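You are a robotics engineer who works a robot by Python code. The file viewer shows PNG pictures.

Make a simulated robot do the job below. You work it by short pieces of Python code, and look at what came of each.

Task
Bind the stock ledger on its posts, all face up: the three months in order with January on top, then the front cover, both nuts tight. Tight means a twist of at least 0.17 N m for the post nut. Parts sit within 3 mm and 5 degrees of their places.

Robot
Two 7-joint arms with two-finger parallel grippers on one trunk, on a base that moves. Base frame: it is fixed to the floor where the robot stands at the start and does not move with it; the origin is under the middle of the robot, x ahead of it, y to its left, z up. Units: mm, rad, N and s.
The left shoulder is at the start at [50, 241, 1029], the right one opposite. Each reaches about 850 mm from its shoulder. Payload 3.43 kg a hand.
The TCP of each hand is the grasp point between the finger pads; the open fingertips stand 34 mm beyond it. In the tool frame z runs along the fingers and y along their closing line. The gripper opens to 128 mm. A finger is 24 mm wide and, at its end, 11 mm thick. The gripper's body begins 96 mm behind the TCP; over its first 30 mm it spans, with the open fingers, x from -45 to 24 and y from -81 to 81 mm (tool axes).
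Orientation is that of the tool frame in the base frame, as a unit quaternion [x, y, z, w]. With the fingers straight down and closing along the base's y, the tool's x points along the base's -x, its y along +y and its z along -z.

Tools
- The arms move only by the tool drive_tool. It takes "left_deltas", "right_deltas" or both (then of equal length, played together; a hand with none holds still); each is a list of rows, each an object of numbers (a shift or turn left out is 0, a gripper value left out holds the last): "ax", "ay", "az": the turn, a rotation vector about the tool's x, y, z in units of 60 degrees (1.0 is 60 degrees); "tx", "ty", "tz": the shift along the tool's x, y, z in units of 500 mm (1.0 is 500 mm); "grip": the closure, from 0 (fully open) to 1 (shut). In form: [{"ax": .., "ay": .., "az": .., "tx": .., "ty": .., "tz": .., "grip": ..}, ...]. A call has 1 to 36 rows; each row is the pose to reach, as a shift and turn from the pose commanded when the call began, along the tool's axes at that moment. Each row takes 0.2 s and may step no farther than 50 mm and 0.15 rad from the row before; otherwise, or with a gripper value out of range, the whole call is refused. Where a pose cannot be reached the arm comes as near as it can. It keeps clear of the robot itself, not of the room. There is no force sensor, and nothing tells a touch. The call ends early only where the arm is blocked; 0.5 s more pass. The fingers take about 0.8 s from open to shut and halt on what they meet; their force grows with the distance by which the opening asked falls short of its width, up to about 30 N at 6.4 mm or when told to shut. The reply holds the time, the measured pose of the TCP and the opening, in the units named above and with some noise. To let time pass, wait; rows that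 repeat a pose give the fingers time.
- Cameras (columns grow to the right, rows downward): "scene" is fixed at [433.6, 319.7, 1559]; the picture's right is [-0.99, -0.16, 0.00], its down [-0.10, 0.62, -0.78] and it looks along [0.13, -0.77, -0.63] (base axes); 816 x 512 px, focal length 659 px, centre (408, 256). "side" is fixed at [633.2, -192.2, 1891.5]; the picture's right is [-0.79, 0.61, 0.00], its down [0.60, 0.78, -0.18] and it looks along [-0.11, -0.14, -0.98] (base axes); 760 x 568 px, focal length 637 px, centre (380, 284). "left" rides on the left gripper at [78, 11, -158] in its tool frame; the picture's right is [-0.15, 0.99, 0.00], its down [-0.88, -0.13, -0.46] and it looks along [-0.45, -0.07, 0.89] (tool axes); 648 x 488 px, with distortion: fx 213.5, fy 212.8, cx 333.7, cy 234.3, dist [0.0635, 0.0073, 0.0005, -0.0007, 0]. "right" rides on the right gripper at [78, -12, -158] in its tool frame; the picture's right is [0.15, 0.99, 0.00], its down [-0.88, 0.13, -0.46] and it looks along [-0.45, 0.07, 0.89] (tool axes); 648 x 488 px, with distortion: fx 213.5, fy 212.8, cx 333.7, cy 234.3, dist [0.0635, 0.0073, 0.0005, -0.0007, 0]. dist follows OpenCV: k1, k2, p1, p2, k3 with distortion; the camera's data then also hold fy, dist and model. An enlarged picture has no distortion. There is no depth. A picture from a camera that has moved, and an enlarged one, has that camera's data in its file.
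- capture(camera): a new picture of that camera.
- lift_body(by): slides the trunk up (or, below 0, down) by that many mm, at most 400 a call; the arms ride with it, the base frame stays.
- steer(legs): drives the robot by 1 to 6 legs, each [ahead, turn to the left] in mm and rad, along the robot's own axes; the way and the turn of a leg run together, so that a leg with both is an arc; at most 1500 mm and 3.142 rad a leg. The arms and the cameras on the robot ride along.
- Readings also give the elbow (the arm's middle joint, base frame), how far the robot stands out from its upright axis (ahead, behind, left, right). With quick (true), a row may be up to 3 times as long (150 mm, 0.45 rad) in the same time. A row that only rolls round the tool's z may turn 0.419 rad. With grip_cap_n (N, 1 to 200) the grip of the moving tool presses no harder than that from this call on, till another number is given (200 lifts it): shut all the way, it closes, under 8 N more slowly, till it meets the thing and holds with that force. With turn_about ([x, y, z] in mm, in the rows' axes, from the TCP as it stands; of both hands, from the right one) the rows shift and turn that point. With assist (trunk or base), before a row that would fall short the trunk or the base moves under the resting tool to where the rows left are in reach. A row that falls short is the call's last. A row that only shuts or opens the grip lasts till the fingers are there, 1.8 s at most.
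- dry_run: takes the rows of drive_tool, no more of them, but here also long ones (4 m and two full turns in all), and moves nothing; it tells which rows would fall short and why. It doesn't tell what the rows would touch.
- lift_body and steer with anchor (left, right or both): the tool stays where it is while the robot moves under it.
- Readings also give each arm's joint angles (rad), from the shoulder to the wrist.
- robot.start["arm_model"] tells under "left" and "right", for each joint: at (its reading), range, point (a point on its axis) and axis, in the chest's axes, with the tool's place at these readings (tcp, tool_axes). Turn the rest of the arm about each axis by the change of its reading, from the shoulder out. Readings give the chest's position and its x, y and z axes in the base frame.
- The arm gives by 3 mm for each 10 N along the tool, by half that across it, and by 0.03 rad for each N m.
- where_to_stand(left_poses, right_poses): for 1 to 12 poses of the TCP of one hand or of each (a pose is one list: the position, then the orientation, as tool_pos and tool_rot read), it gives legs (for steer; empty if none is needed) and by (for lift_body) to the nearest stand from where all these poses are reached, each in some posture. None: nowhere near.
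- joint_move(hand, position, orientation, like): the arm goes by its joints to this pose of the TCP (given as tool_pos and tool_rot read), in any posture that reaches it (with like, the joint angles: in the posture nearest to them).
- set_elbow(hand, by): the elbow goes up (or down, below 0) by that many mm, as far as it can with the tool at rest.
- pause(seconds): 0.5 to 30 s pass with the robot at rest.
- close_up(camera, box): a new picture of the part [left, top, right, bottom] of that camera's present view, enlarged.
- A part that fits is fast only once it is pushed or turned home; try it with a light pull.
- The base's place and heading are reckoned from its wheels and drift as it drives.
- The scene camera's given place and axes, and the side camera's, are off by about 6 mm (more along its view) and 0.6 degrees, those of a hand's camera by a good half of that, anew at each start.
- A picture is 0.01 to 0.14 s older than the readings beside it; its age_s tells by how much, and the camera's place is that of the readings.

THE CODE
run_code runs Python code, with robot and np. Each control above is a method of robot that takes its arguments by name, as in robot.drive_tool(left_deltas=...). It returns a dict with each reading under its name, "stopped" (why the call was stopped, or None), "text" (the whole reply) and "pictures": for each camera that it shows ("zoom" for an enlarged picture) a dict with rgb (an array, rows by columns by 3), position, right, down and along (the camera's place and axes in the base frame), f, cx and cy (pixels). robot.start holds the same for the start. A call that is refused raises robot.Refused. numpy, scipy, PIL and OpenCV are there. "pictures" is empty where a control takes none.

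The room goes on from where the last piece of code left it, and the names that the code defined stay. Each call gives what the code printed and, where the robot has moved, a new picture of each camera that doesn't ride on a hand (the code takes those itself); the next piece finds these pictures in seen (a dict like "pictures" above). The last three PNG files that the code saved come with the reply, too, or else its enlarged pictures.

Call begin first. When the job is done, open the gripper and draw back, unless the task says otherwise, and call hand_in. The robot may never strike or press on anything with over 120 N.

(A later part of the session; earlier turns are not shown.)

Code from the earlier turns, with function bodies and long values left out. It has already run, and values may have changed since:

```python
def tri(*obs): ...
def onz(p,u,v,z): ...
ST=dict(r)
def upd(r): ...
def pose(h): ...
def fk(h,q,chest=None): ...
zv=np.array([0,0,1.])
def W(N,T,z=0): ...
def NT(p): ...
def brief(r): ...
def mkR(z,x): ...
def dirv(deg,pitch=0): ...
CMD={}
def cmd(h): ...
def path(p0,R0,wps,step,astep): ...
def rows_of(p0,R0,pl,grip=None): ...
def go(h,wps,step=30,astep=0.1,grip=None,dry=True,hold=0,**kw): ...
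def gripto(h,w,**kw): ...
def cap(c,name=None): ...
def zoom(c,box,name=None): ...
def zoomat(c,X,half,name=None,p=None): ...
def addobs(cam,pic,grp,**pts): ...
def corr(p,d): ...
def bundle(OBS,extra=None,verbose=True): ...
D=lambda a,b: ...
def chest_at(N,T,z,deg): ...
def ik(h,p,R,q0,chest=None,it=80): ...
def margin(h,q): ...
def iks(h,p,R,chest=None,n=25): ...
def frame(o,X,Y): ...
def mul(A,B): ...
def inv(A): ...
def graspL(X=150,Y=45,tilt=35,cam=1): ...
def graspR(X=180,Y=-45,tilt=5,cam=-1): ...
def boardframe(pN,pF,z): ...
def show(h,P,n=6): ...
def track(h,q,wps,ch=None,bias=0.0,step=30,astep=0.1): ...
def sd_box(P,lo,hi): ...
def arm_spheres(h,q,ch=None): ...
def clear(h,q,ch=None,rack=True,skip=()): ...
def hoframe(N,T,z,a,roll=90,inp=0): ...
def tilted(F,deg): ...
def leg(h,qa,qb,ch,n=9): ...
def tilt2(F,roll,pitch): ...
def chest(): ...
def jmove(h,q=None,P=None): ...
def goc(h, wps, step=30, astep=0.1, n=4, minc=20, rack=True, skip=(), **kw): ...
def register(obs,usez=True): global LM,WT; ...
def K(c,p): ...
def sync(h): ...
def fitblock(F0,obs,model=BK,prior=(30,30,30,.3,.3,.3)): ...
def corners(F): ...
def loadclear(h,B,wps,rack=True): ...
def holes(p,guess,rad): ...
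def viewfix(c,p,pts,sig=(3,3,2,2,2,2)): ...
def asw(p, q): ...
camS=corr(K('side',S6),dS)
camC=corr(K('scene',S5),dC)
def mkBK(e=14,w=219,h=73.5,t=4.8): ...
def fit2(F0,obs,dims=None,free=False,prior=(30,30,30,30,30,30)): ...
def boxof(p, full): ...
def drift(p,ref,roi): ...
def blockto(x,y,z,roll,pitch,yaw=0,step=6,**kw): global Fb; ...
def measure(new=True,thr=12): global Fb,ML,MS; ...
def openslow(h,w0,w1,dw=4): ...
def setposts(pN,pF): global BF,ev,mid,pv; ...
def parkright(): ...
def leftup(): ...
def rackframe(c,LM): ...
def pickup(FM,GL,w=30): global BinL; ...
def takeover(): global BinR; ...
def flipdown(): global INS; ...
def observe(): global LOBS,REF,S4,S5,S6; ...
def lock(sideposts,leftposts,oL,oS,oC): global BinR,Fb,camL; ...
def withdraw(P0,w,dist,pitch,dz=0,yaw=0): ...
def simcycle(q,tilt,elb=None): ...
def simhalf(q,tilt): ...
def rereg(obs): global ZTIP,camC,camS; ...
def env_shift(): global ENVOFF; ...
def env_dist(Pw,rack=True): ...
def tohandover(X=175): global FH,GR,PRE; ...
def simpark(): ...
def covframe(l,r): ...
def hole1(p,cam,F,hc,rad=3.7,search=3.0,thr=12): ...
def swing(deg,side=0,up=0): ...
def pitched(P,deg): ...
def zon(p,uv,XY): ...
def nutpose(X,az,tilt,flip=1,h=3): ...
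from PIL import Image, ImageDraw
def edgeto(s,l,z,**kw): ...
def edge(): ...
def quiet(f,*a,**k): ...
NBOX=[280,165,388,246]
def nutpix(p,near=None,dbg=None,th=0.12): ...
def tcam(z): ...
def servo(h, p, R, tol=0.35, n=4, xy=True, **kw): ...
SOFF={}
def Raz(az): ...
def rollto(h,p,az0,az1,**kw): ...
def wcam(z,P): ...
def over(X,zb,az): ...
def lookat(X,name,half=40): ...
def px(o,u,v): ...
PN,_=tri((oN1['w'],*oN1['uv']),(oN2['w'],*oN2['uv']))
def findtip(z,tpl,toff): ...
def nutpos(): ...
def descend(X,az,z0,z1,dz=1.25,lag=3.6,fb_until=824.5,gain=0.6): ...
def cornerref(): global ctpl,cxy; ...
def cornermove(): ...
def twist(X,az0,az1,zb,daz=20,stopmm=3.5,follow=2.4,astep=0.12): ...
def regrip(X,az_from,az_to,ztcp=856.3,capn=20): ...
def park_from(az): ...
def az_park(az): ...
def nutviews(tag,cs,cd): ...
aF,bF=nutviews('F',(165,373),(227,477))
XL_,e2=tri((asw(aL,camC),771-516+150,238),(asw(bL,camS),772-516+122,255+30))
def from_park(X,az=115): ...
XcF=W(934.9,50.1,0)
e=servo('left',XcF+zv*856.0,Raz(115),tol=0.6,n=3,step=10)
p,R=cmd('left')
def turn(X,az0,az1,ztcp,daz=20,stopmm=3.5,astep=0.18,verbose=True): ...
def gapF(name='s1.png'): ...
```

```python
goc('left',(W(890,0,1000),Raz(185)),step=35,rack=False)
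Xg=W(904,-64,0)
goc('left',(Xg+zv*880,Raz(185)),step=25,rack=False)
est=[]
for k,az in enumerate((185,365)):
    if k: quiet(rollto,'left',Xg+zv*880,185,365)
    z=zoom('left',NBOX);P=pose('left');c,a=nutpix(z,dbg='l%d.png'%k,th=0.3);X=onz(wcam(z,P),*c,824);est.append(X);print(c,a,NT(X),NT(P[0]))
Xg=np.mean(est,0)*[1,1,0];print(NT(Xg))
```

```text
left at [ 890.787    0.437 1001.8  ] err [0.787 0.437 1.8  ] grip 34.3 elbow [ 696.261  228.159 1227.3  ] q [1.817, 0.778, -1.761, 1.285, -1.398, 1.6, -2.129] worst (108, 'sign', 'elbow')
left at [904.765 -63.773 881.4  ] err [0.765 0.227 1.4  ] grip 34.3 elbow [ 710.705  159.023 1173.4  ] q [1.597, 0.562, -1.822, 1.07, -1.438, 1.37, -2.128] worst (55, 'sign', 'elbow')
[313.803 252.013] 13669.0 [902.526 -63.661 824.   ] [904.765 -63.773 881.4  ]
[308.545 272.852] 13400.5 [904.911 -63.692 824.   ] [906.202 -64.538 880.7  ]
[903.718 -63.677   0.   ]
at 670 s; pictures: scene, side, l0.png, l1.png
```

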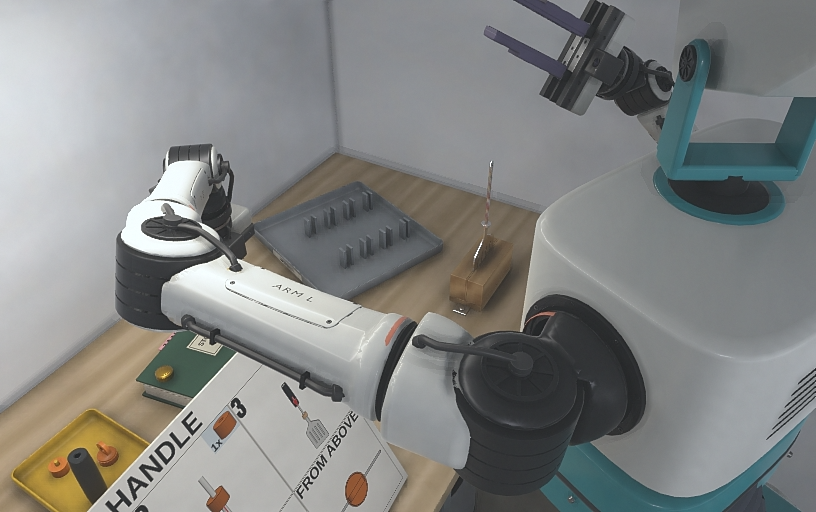

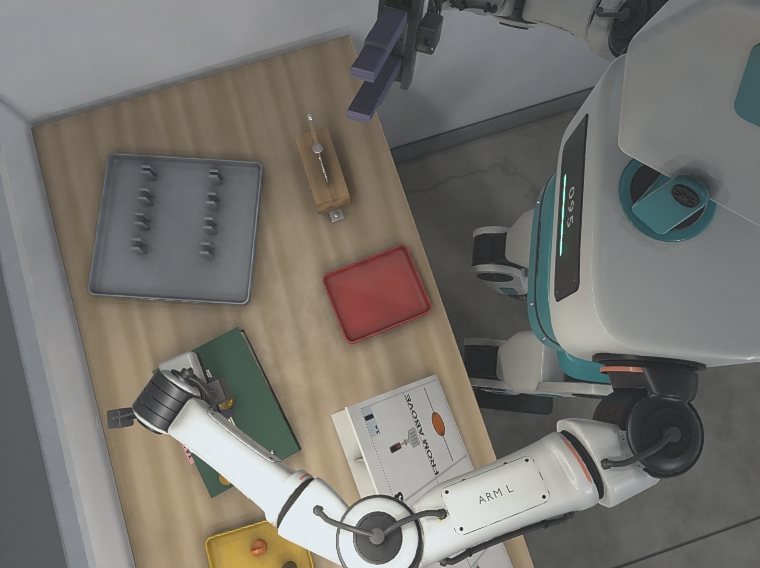

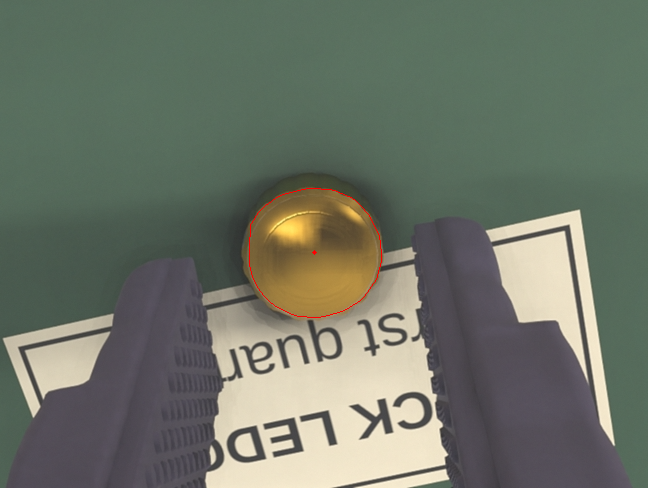

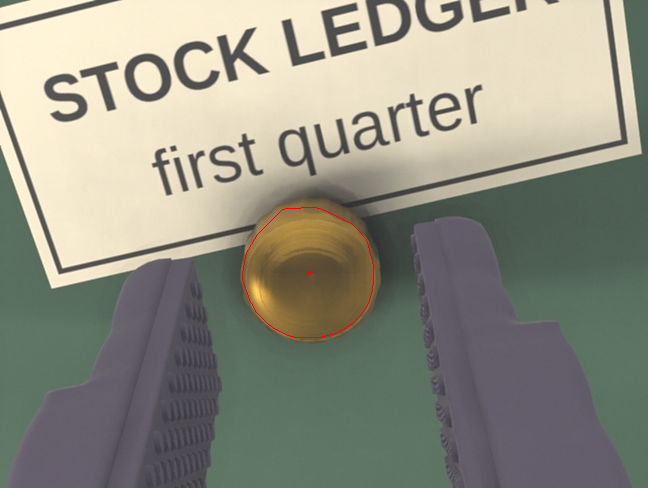

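```python
R5=Raz(365)
for zt in(865,858,855,853.5,852,850.5,849):
    quiet(go,'left',(Xg+zv*zt+SOFF['left'],R5),step=8);e=pose('left')[0]-(Xg+zv*zt);print(zt,NT(e),clear('left',ST['left_joint angles'],None,False))
    if e[2]>2.6 and zt<855: break
    if zt>854: SOFF['left']=SOFF['left']-0.6*np.array([e[0],e[1],0])
zfl=pose('left')[0][2];print('touch',zfl)
quiet(go,'left',(Xg+zv*(zfl+1.2)+SOFF['left'],R5));print(NT(pose('left')[0]-Xg))
z=zoom('left',NBOX,'l1.png')
```

```text
865 [-0.423 -1.039  0.2  ] (61, 'sign', 'elbow')
858 [ 0.919 -0.035  0.4  ] (57, 'sign', 'elbow')
855 [ 1.125 -0.917 -0.8  ] (55, 'sign', 'elbow')
853.5 [-0.118  1.401  1.3  ] (55, 'sign', 'elbow')
852 [0.37  0.619 2.2  ] (55, 'sign', 'elbow')
850.5 [0.403 0.525 3.6  ] (55, 'sign', 'elbow')
touch 854.1
[ -0.101   0.453 854.7  ]
at 673 s; pictures: scene, side, l1.png
```

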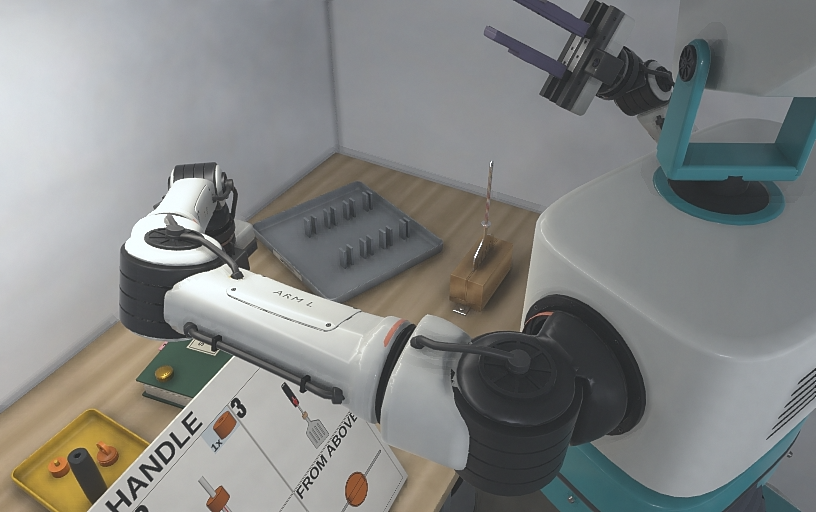

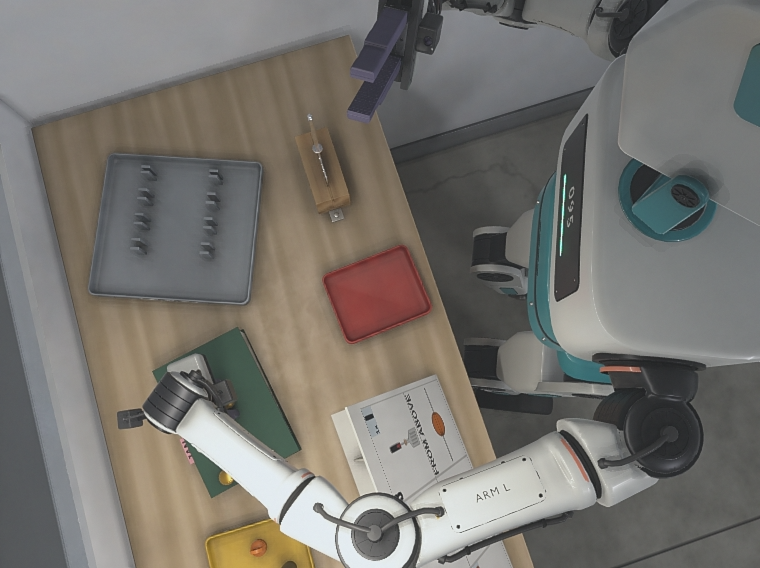

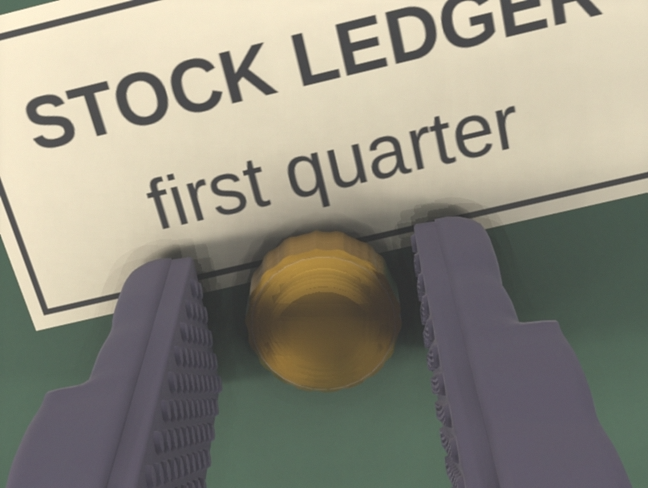

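```python
gripto('left',0,grip_cap_n=20);upd(robot.pause(seconds=1.2));P=pose('left');print(ST['left_grip_width'],NT(P[0]-Xg))
HB2=P[0][2]-zfl+37.1;NUT=np.array([0.3,0.1,HB2]);print(NUT)
goc('left',[(Xg+zv*905,R5)],step=12,rack=False)
z=zoom('left',NBOX,'l0.png')
PNe=PN+W(1.8,-1.3,0)
p,_=over(PNe,826+44,0);goc('left',(p,R5),rack=False)
quiet(rollto,'left',p,365,290);oA=lookat(PNe,'l1.png');print(ST['left_joint angles'])
quiet(rollto,'left',p,290,470);oB=lookat(PNe,'l2.png');print(ST['left_joint angles'])
```

```text
left width 23.3 None
23.3 [ -0.068   0.358 854.7  ]
[ 0.3  0.1 37.7]
left at [905.032 -62.725 907.3  ] err [1.313 0.952 2.3  ] grip 23.3 elbow [ 709.746  159.639 1198.1  ] q [1.689, 0.559, -1.922, 1.086, -1.342, 1.365, 1.014] worst (75, 'sign', 'elbow')
left at [858.603  37.219 907.1  ] err [ 1.761  0.212 -0.6  ] grip 23.3 elbow [ 682.824  270.713 1208.4  ] q [1.785, 0.927, -1.986, 1.524, -1.424, 1.333, 1.082] worst (85, 'sign', 'motor')
l1.png mark [320.9 240.6]
[1.765, 0.934, -1.951, 1.529, -1.443, 1.349, -0.225]
l2.png mark [322.1 242.2]
[1.843, 0.909, -2.063, 1.525, -1.386, 1.307, 2.906]
at 683 s; pictures: scene, side, l0.png, l1.png, l2.png
```

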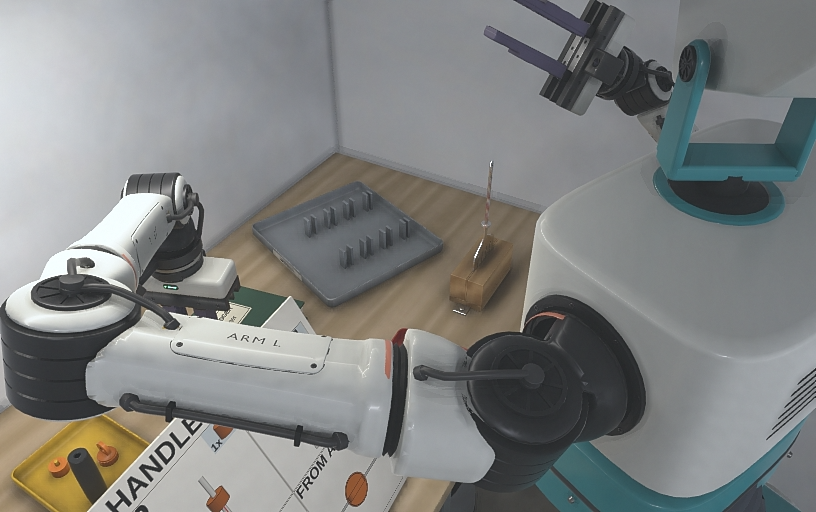

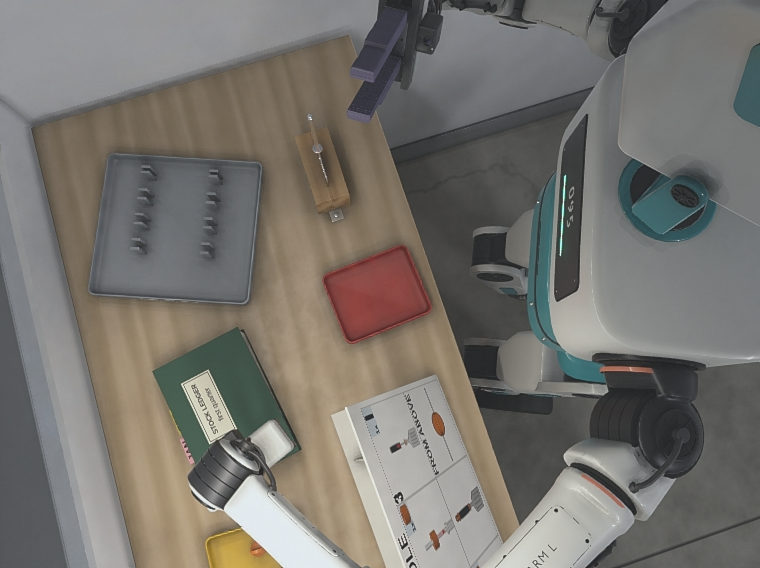

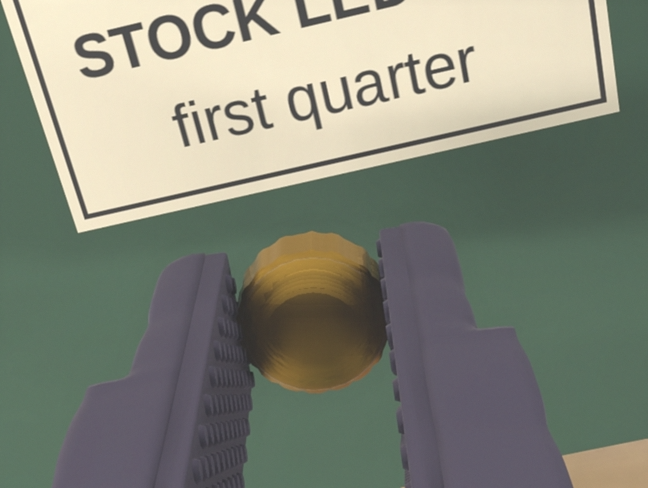

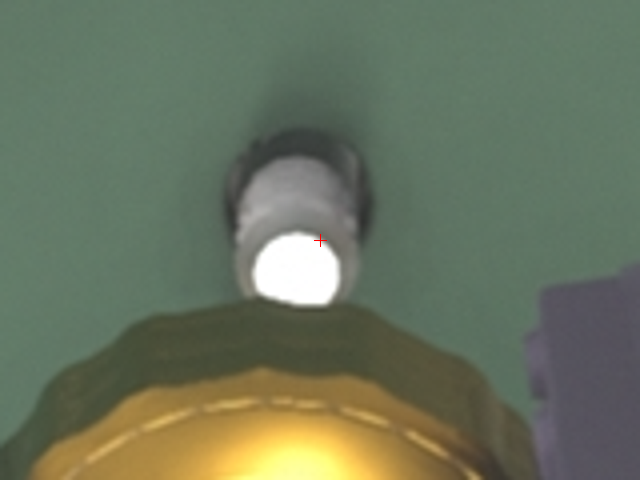

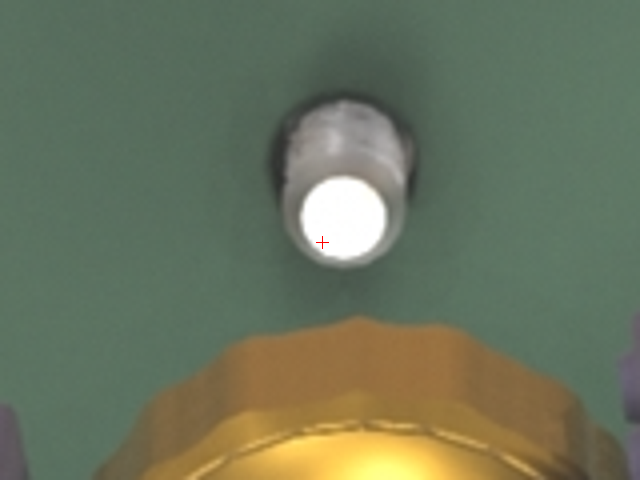

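```python
PN2,e=tri((oA['w'],*px(oA,297,274)),(oB['w'],*px(oB,344,218)));print(NT(PN2),e)
quiet(go,'left',over(PN2,826+40,100))
print(NT(servo('left',*over(PN2,838,100),step=15)),SOFF)
zc=descend(PN2,100,832,812)
z=zoom('left',NBOX,'l1.png')
```

```text
[857.952  38.548 823.452] [0.0, 0.0]
[0.603 0.754 0.2  ] {'left': array([-2.719,  0.457,  0.   ])}
832 nut bottom 834.0 err [-1.  -0.6  2. ]
830.75 nut bottom 831.4 err [-1.   0.3  0.6]
829.5 nut bottom 827.7 err [ 0.6 -1.1 -1.8]
828.25 nut bottom 829.7 err [0.7 1.1 1.4]
827.0 nut bottom 826.4 err [-1.2 -0.4 -0.6]
825.75 nut bottom 826.4 err [-0.5 -0.5  0.6]
824.5 nut bottom 825.6 err [-0.4 -0.4  1.1]
823.25 nut bottom 825.2 err [-0.2  0.6  1.9]
822.0 nut bottom 821.5 err [ 0.   0.6 -0.5]
820.75 nut bottom 821.5 err [0.1 0.6 0.8]
819.5 nut bottom 821.5 err [0.1 0.6 2. ]
818.25 nut bottom 821.5 err [0.1 0.6 3.2]
817.0 nut bottom 821.5 err [0.1 0.6 4.5]
at 693 s; pictures: scene, side, l1.png
```

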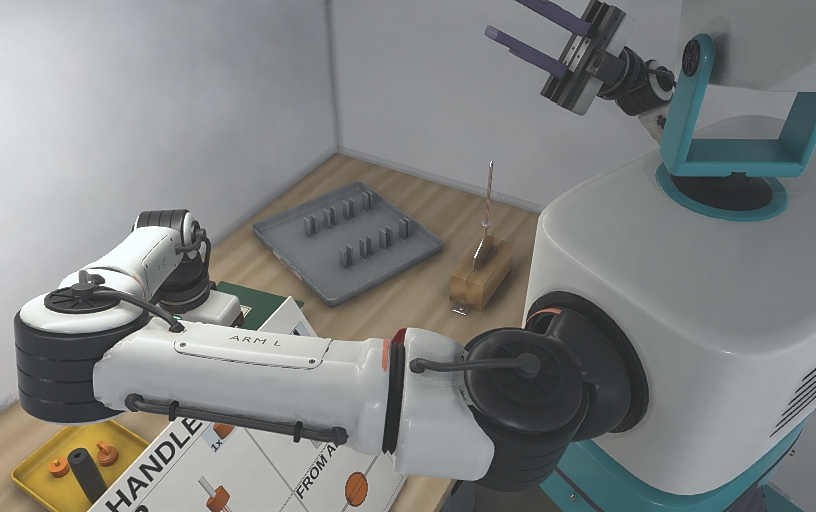

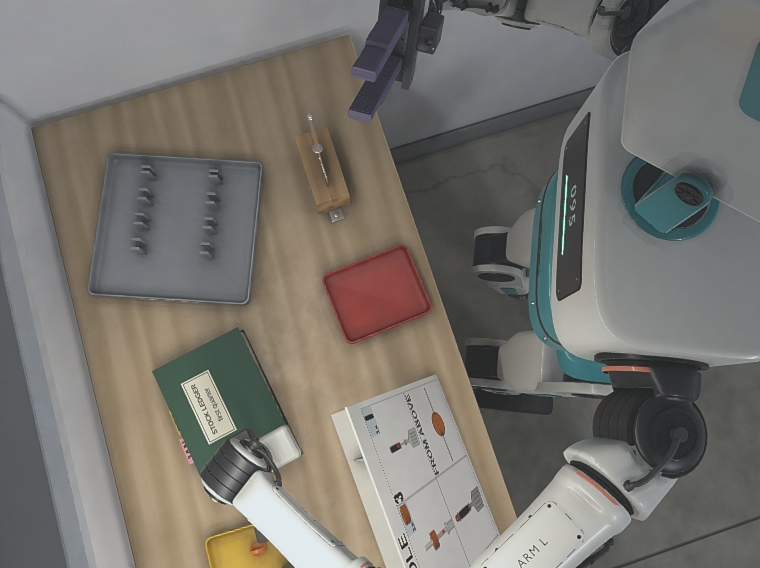

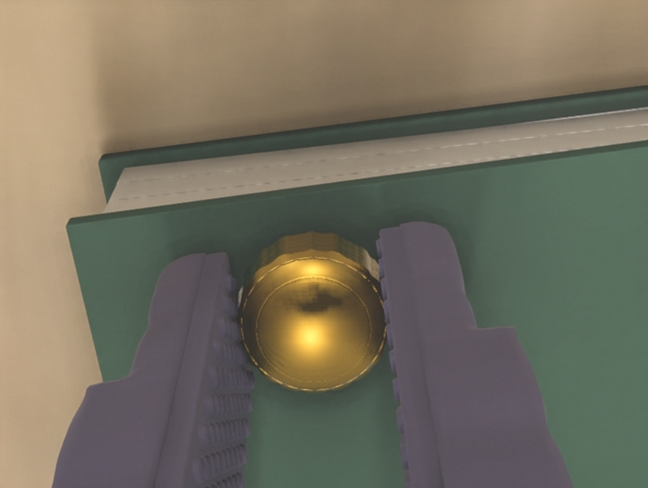

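```python
cornerref()
XcN=PN2*[1,1,0]
az,hit=turn(XcN,100,-215,819.3+HB2,daz=22.5)
z=zoom('left',NBOX,'l1.png')
p,R=cmd('left');pm_,_=pose('left');base=pm_[2]-p[2]
for dz in(2,4,6,7.5):
    quiet(go,'left',(p+zv*dz,R),dry=False);print(dz,NT(pose('left')[0]))
z=zoom('left',NBOX,'l2.png')
quiet(go,'left',(p+zv*1,R),dry=False);print(NT(pose('left')[0]))
```

```text
corner 315 189
az 77.5 z 859.0 xy [0.1 0.2] ang [ 0.     0.    -0.006] w 23.3 ledger [-0.  0.] 1.0
az 55.0 z 858.9 xy [0.2 0.2] ang [-0.001 -0.003 -0.003] w 23.3 ledger [-0.  0.] 1.0
az 32.5 z 858.8 xy [0.2 0.1] ang [-0.002 -0.    -0.003] w 23.3 ledger [-0.1  0. ] 1.0
az 10.0 z 858.7 xy [0.4 0.1] ang [ 0.002 -0.002 -0.005] w 23.3 ledger [-0.1  0. ] 0.99
az -12.5 z 859.3 xy [-0.4 -0.7] ang [-0.001  0.002 -0.003] w 23.3 ledger [-0.1 -0.1] 0.99
az -35.0 z 859.2 xy [-0.3 -0.7] ang [-0.003  0.004  0.001] w 23.3 ledger [-0.1 -0.1] 0.99
az -57.5 z 859.1 xy [-0.3 -0.7] ang [-0.003  0.005  0.002] w 23.3 ledger [-0.1 -0.1] 0.99
az -80.0 z 859.0 xy [-0.5 -0.9] ang [ 0.006 -0.     0.001] w 23.3 ledger [-0.1 -0.1] 0.99
az -102.5 z 859.0 xy [-0.5 -0.8] ang [0.004 0.    0.003] w 23.3 ledger [-0.2 -0.1] 1.0
az -125.0 z 858.9 xy [-0.6 -0.8] ang [ 0.006 -0.     0.003] w 23.3 ledger [-0.2 -0.1] 1.0
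az -147.5 z 858.8 xy [-0.5 -0.7] ang [0.004 0.002 0.001] w 23.3 ledger [-0.2 -0.1] 1.0
az -170.0 z 858.1 xy [ 0.7 -0.2] ang [0.004 0.002 0.001] w 23.3 ledger [-0.2 -0.1] 0.99
az -192.5 z 858.1 xy [ 0.8 -0.1] ang [ 0.002 -0.001  0.002] w 23.3 ledger [-0.3 -0.1] 0.99
az -215 z 858.0 xy [ 0.5 -0.1] ang [-0.003 -0.005  0.004] w 23.3 ledger [-0.3 -0.1] 0.99
2 [858.486  38.45  858.   ]
4 [858.486  38.45  858.   ]
6 [858.265  38.478 859.2  ]
7.5 [858.797  36.969 861.7  ]
[858.791  39.088 859.4  ]
at 709 s; pictures: scene, side, l1.png, l2.png
```

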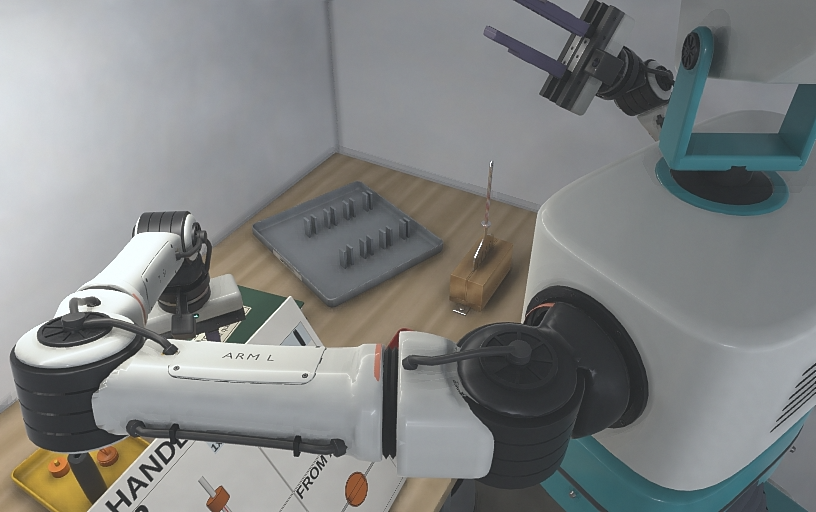

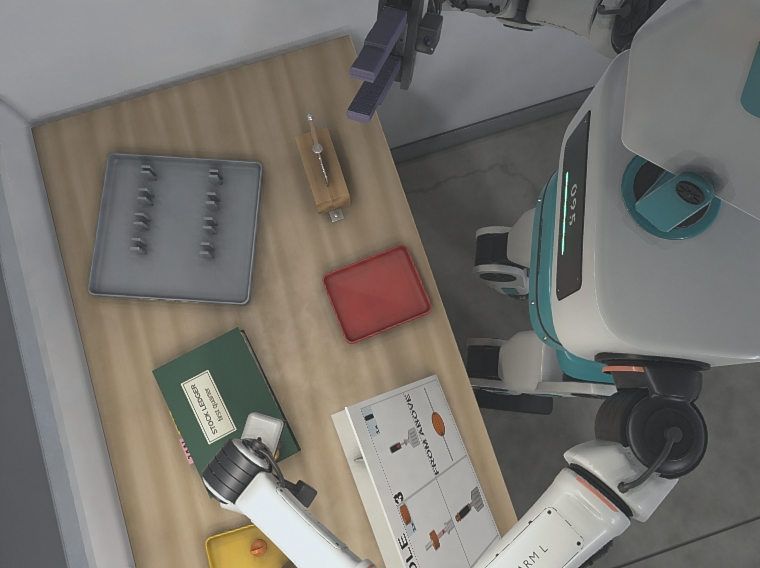

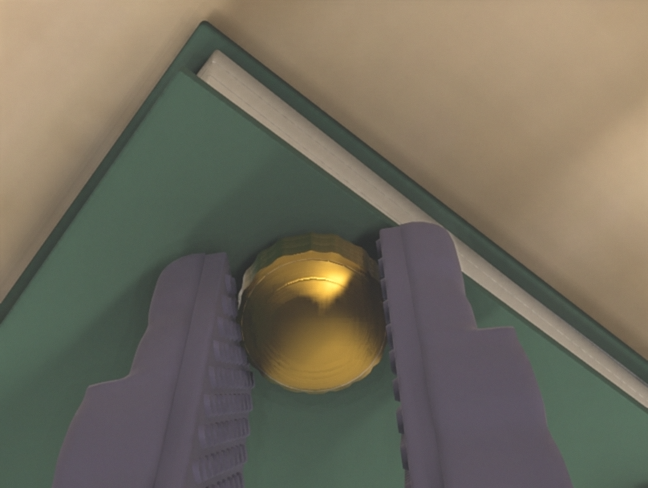

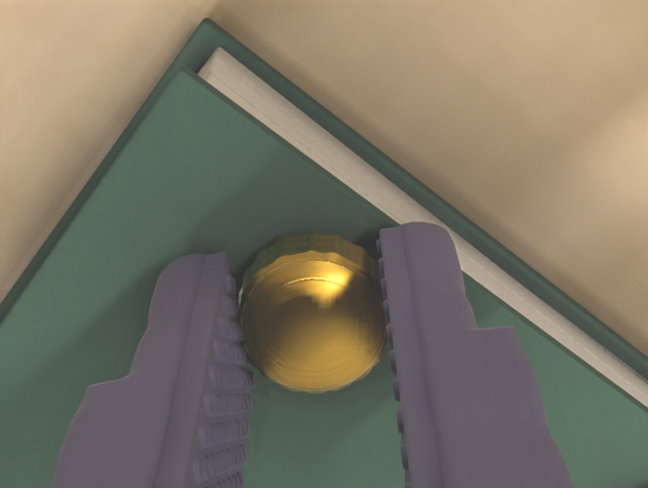

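```python
def stroke(X,az_now,az0,az1,ztcp,capn=20,daz=22.5,verbose=False,stopmm=3.0):
    quiet(openslow,'left',26,34,4)
    p=np.array([X[0],X[1],ztcp+1.5])
    quiet(rollto,'left',p+SOFF['left'],az_now,az0)
    e=servo('left',np.array([X[0],X[1],ztcp]),Raz(az0),tol=0.8,n=2,dry=False)
    quiet(gripto,'left',0,grip_cap_n=capn);upd(robot.pause(seconds=0.8))
    print('regrip err',NT(e).round(1),'w',ST['left_grip_width'],'clear',clear('left',ST['left_joint angles'],None,False),'elbow',NT(ST['left_elbow']).round(),'chest z',ST['chest position'][2])
    zoom('left',NBOX,'l1.png');quiet(cornerref)
    az,hit=turn(X,az0,az1,ztcp,daz=daz,verbose=verbose,stopmm=stopmm)
    print('stroke ends at',az,hit,'z',pose('left')[0][2],'w',ST['left_grip_width'],'ledger',cornermove(),'clear',clear('left',ST['left_joint angles'],None,False))
    zoom('left',NBOX,'l2.png');return az,hit
print(clear('left',ST['left_joint angles'],None,False),NT(ST['left_elbow']),ST['chest position'])
az,hit=stroke(XcN,-215,105,-215,856.5)
```

```text
(52, 'sign', 'cam') [ 688.06   271.502 1183.8  ] [222.5, -137.7, 1181.3]
regrip err [-0.   0.7  0.8] w 23.6 clear (45, 'sign', 'body') elbow [ 688.  266. 1186.] chest z 1193.8
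stroke ends at -215 False z 855.8 w 23.6 ledger (array([0. , 0.2]), 1.0) clear (51, 'sign', 'fore')
at 731 s; pictures: scene, side, l1.png, l2.png
```

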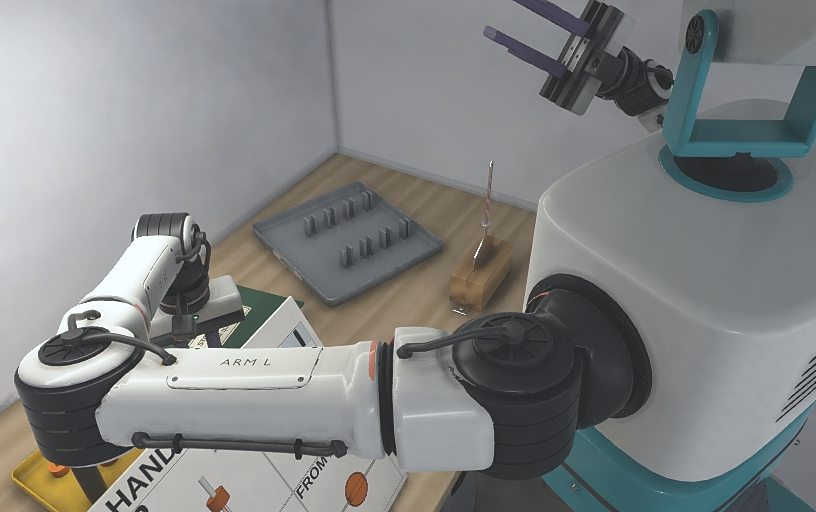

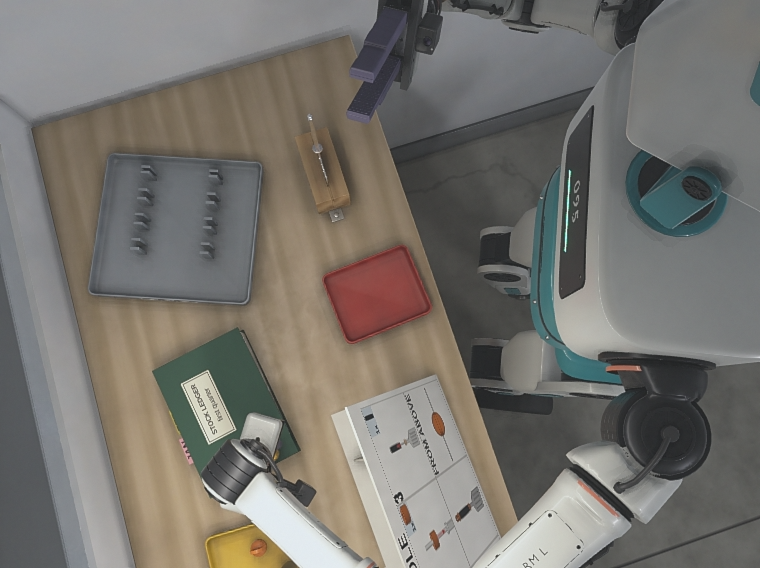

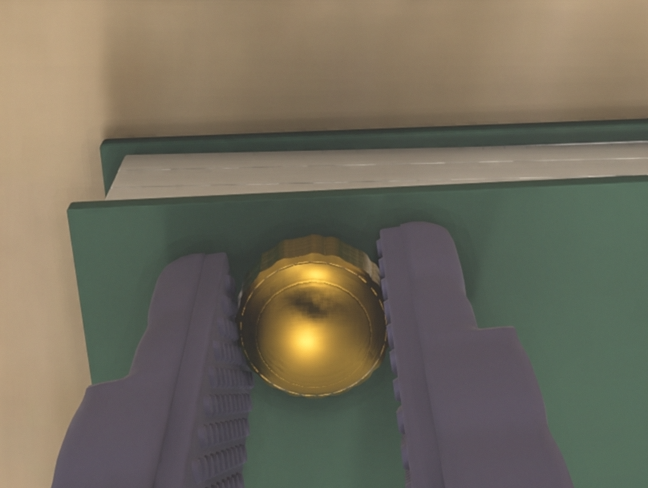

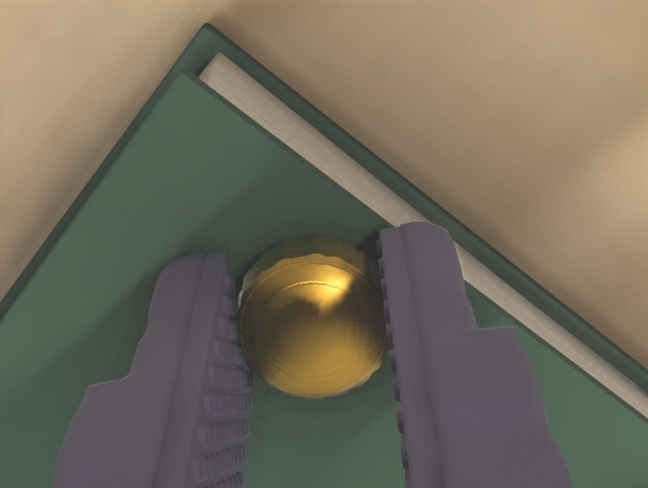

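```python
def fixelbow(zmin=1195,zto=1215):
    ez=ST['left_elbow'][2]
    if ez<zmin:
        quiet(openslow,'left',26,34,4);old=CMD['left']
        quiet(go,'left',(old[0]+zv*25,old[1]),dry=False);old=CMD['left']
        r=upd(robot.set_elbow(hand='left',by=float(zto-ez)));print('elbow',NT(ST['left_elbow']),r['stopped'],NT(pose('left')[0]-old[0]),ST['left_joint angles'],clear('left',ST['left_joint angles'],None,False))
fixelbow()
print(ST['chest position'])
```

```text
elbow [ 683.123  277.075 1177.3  ] None [-0.472  0.271  0.1  ] [1.499, 0.951, -1.71, 1.511, -1.6, 1.368, -2.752] (54, 'sign', 'cam')
[221.5, -137.6, 1193.4]
at 735 s; pictures: scene, side
```

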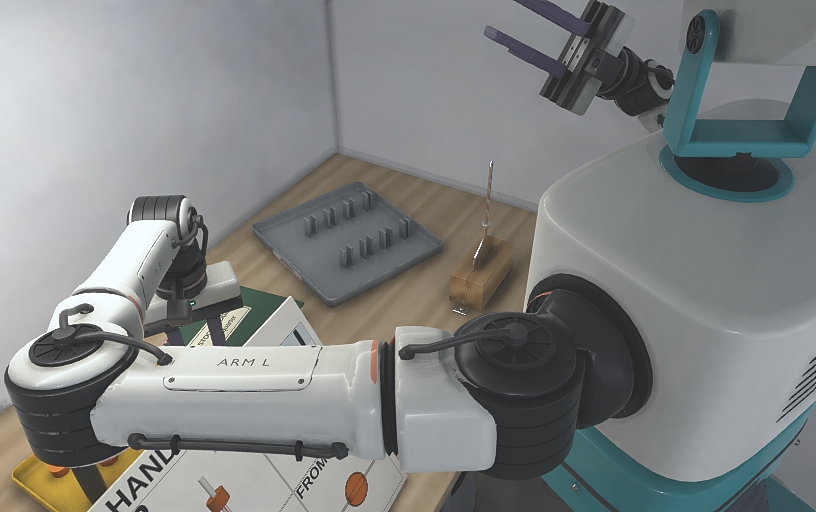

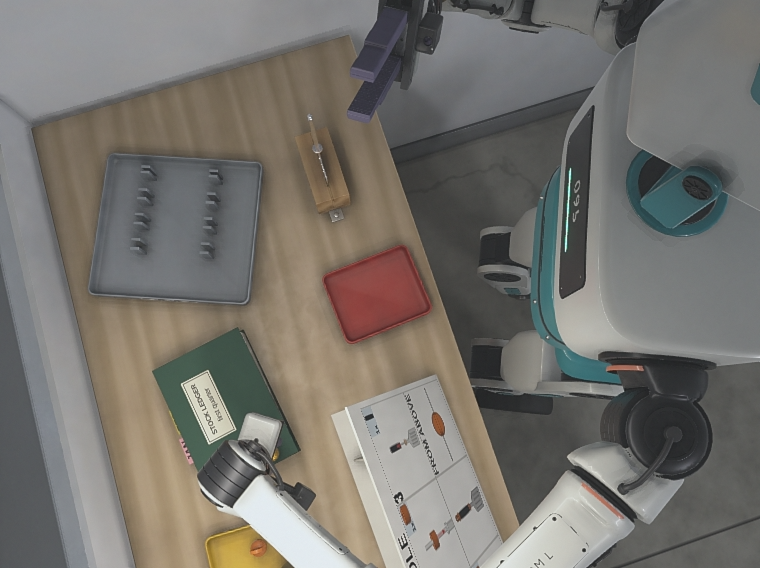

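```python
p,R=cmd('left');rollto('left',p,-215,-30)
r=upd(robot.set_elbow(hand='left',by=45.0));print(r['text'][:400]);print(NT(ST['left_elbow']),ST['left_joint angles'],clear('left',ST['left_joint angles'],None,False),NT(pose('left')[0]-p))
```

```text
left at [858.031  39.138 880.7  ] err [ 1.076  0.393 -0.8  ] [-0.001 -0.004 -0.004] grip 34.1 elbow [ 682.973  276.598 1169.9  ] q [1.459, 0.948, -1.651, 1.504, -1.628, 1.4, -1.131]
left at [857.904  39.199 880.8  ] err [ 0.948  0.454 -0.7  ] [ 0.001  0.006 -0.003] grip 34.1 elbow [ 680.365  279.177 1164.4  ] q [1.41, 0.955, -1.578, 1.51, -1.658, 1.421, 0.478]
clock: 738.8
left_tool_pos: [822.0, -249.1, 880.9]
left_tool_rot: [0.908, -0.419, 0.002, 0.0]
left_grip_width: 34.1
left_joint angles: [1.41, 0.951, -1.58, 1.508, -1.658, 1.422, 0.476]
left_elbow: [733.6, 37.3, 1162.0]
right_tool_pos: [443.1, -465.0, 1288.5]
right_tool_rot: [-0.431, 0.254, -0.389, 0.773]
right_grip_width: 35.8
right_joint angles: [0.408, 0.599, -0.18, 2.265, -0.911, 0.543, 0.764]

[ 679.317  279.443 1162.   ] [1.41, 0.951, -1.58, 1.508, -1.658, 1.422, 0.476] (48, 'sign', 'elbow') [ 1.081  0.077 -0.6  ]
at 739 s; pictures: scene, side
```

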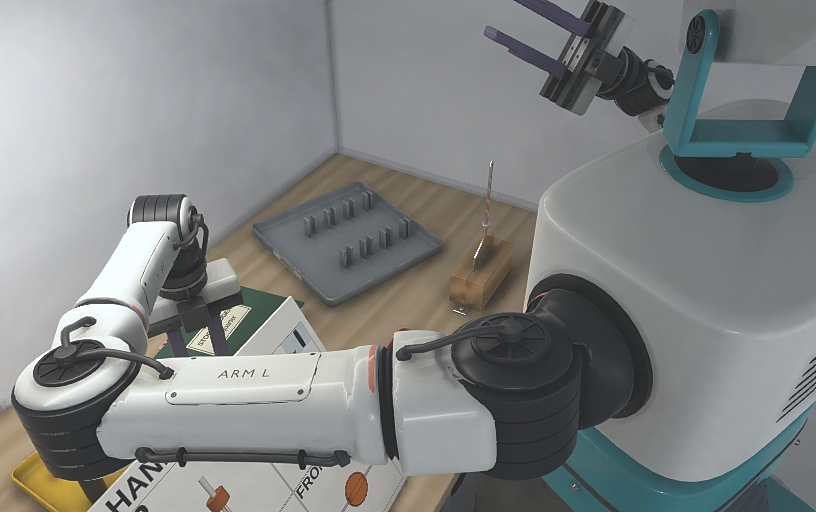

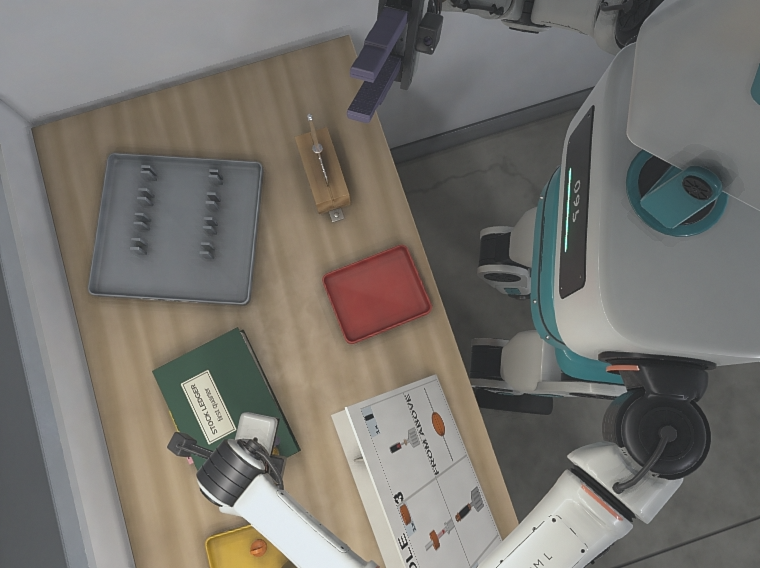

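```python
print(r['text'][400:])
p,R=cmd('left');q=np.array(ST['left_joint angles'])
for dq in np.arange(-0.2,0.8,0.1):
    qq=ik('left',p,R,q+np.array([dq,0,-1.2*dq,0,0.6*dq,-0.4*dq,0]))
    print(round(dq,1),qq.round(2),NT(fk('left',qq)[2][3]).round(),clear('left',qq,None,False),round(margin('left',qq),2))
```

```text
right_elbow: [52.2, -551.0, 963.7]
trunk travel left (down, up): [-365.0, 36.0]
robot x, y, heading: [219.8, -138.3, -0.774]
stands out: [605.0, 280.0, 543.0, 483.0]
chest position: [221.5, -137.6, 1193.4]
chest axes: [[0.713, -0.7012, 0.0], [0.7012, 0.713, 0.0], [0.0, 0.0, 1.0]]
-0.2 [ 1.24  0.94 -1.33  1.51 -1.76  1.53  0.46] [ 675.  277. 1133.] (23, 'sign', 'elbow') 0.48
-0.1 [ 1.32  0.95 -1.45  1.51 -1.71  1.48  0.47] [ 677.  278. 1148.] (35, 'sign', 'elbow') 0.53
0.0 [ 1.41  0.95 -1.58  1.51 -1.65  1.43  0.48] [ 680.  277. 1162.] (48, 'sign', 'elbow') 0.58
0.1 [ 1.5   0.95 -1.71  1.51 -1.6   1.37  0.48] [ 682.  276. 1177.] (62, 'sign', 'elbow') 0.63
0.2 [ 1.58  0.94 -1.83  1.51 -1.55  1.32  0.48] [ 684.  273. 1191.] (71, 'sign', 'motor') 0.69
0.3 [ 1.67  0.92 -1.96  1.51 -1.49  1.27  0.48] [ 685.  269. 1205.] (71, 'sign', 'motor') 0.61
0.4 [ 1.75  0.9  -2.08  1.51 -1.43  1.21  0.47] [ 686.  264. 1220.] (71, 'sign', 'motor') 0.49
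0.5 [ 1.82  0.87 -2.19  1.51 -1.37  1.16  0.46] [ 687.  258. 1234.] (71, 'sign', 'motor') 0.37
0.6 [ 1.88  0.84 -2.3   1.51 -1.3   1.1   0.44] [ 688.  250. 1248.] (71, 'sign', 'motor') 0.26
0.7 [ 1.94  0.8  -2.4   1.51 -1.24  1.05  0.43] [ 688.  242. 1261.] (71, 'sign', 'motor') 0.16
at 739 s; pictures: none, as the robot has not moved
```

```python
def highelbow(az,X,zel=1245):
    p=np.array([X[0],X[1],950.]);R=Raz(az);quiet(go,'left',(p,R))
    q=np.array(ST['left_joint angles'])
    for dq in np.arange(0,0.9,0.05):
        qq=ik('left',p,R,q+np.array([dq,0,-1.2*dq,0,0.6*dq,-0.4*dq,0]))
        if fk('left',qq)[2][3][2]>zel: break
    print('want',qq.round(2),NT(fk('left',qq)[2][3]).round())
    jmove('left',qq,(p,R));CMD['left']=(p,R);print(NT(pose('left')[0]-p))
highelbow(-30,XcN)
```

```text
want [ 1.9   0.91 -2.08  1.53 -1.36  1.34  0.46] [ 679.  271. 1250.]
left jmove None [857.322  38.145 950.1  ] q [1.869, 0.927, -2.026, 1.536, -1.381, 1.365, 0.464] elbow [ 677.332  273.652 1245.2  ] (95, 'sign', 'motor')
[-0.63  -0.402  0.1  ]
at 741 s; pictures: scene, side
```

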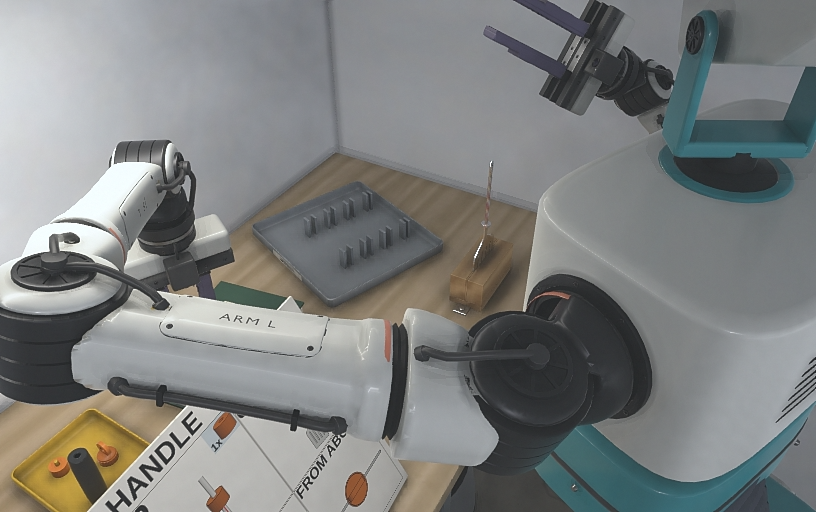

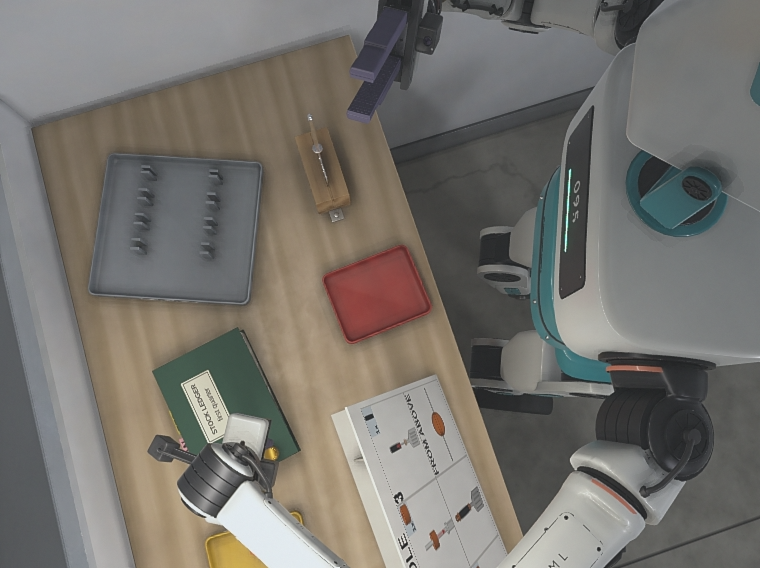

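```python
quiet(go,'left',(XcN+zv*880+SOFF['left'],Raz(-30)))
quiet(rollto,'left',XcN+zv*880+SOFF['left'],-30,100)
quiet(go,'left',(XcN+zv*860+SOFF['left'],Raz(100)),step=10)
az,hit=stroke(XcN,100,105,-215,856.5)
```

```text
regrip err [ 0.   0.5 -0.3] w 23.7 clear (44, 'sign', 'body') elbow [ 688.  255. 1218.] chest z 1196.4
stroke ends at -215 False z 856.7 w 23.3 ledger (array([0.8, 1. ]), 1.0) clear (50, 'sign', 'cam')
at 765 s; pictures: scene, side, l1.png, l2.png
```

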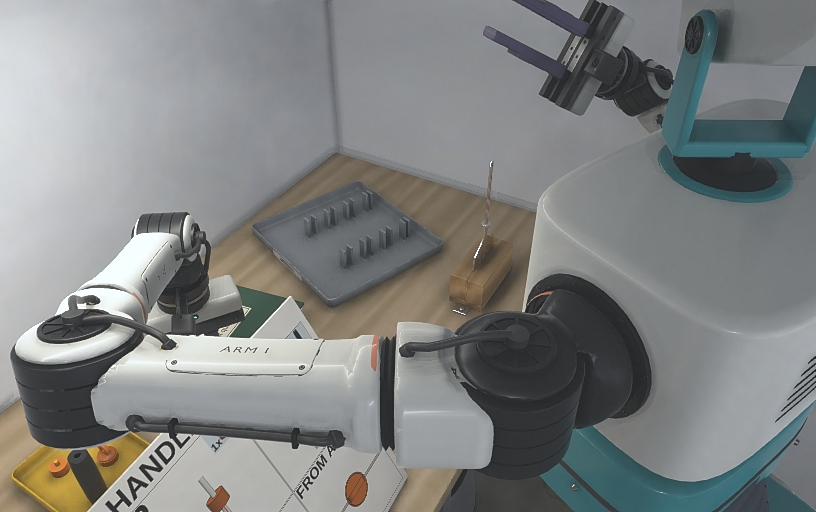

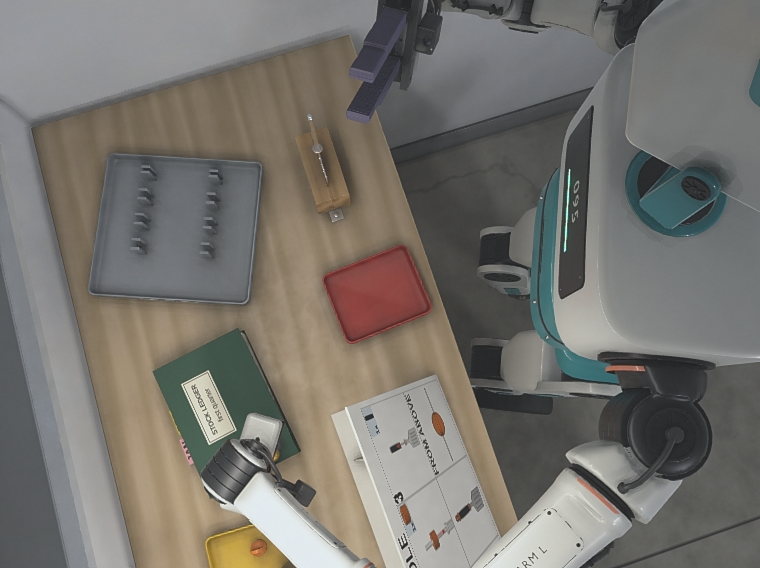

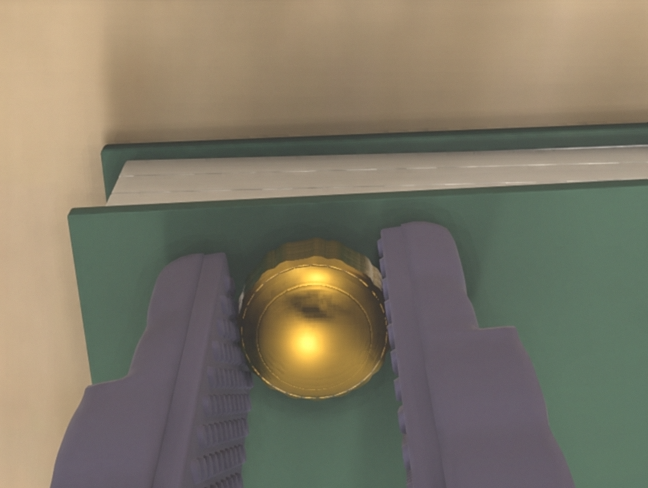

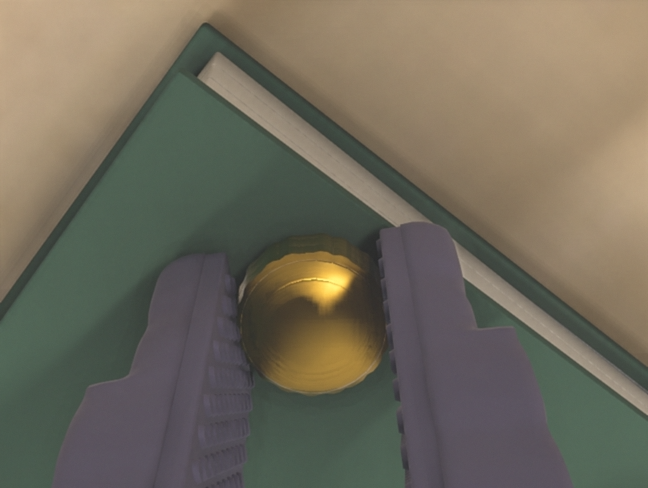

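```python
def centre(X,az,zrim,name=None):
    # two opposite views of the nut's top
    est=[]
    for k,a in enumerate((az-180,az)):
        quiet(go,'left',(X+zv*872+SOFF['left'],Raz(a)),astep=0.3) if k==0 else quiet(rollto,'left',X+zv*872+SOFF['left'],az-180,az)
        z=zoom('left',NBOX);P=pose('left');c,ar=nutpix(z,th=0.2,dbg='c%d.png'%k);est.append(onz(wcam(z,P),*c,zrim))
    Xn_=np.mean(est,0)*[1,1,0];print('centre',NT(np.array(est)).round(1).tolist(),NT(Xn_).round(1));return Xn_
def hop(Xa,az_now,Xb,az):
    quiet(openslow,'left',26,34,4)
    quiet(go,'left',(Xa+zv*880+SOFF['left'],Raz(az_now)),step=12)
    quiet(rollto,'left',Xb+zv*880+SOFF['left'],az_now,az)
hop(XcN,-215,XcF,-65)
XcF=centre(W(936.5,49.9,0),115,827)
quiet(go,'left',(XcF+zv*860+SOFF['left'],Raz(115)),step=10)
az,hit=stroke(XcF,115,115,-205,856.0)
```

```text
Traceback (most recent call last):
  File "code169", line 11, in hop
    quiet(rollto,'left',Xb+zv*880+SOFF['left'],az_now,az)
    ~~~~~^^^^^^^^^^^^^^^^^^^^^^^^^^^^^^^^^^^^^^^^^^^^^^^^
  File "code125", line 8, in quiet
    with contextlib.redirect_stdout(io.StringIO()): return f(*a,**k)
                                                           ~^^^^^^^^
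  File "code142", line 3, in rollto
    for i in range(1,n+1): r=go(h,(p,Raz(az0+(az1-az0)*i/n)),astep=0.3,**kw)
                             ~~^^^^^^^^^^^^^^^^^^^^^^^^^^^^^^^^^^^^^^^^^^^^^
  File "code8", line 35, in go
    r=upd(robot.drive_tool(**{h+'_deltas':rows},**kw))
          ~~~~~~~~~~~~~~~~^^^^^^^^^^^^^^^^^^^^^^^^^^^
Refused: row 1 steps farther than a row can; nothing moved
at 768 s; pictures: scene, side
```

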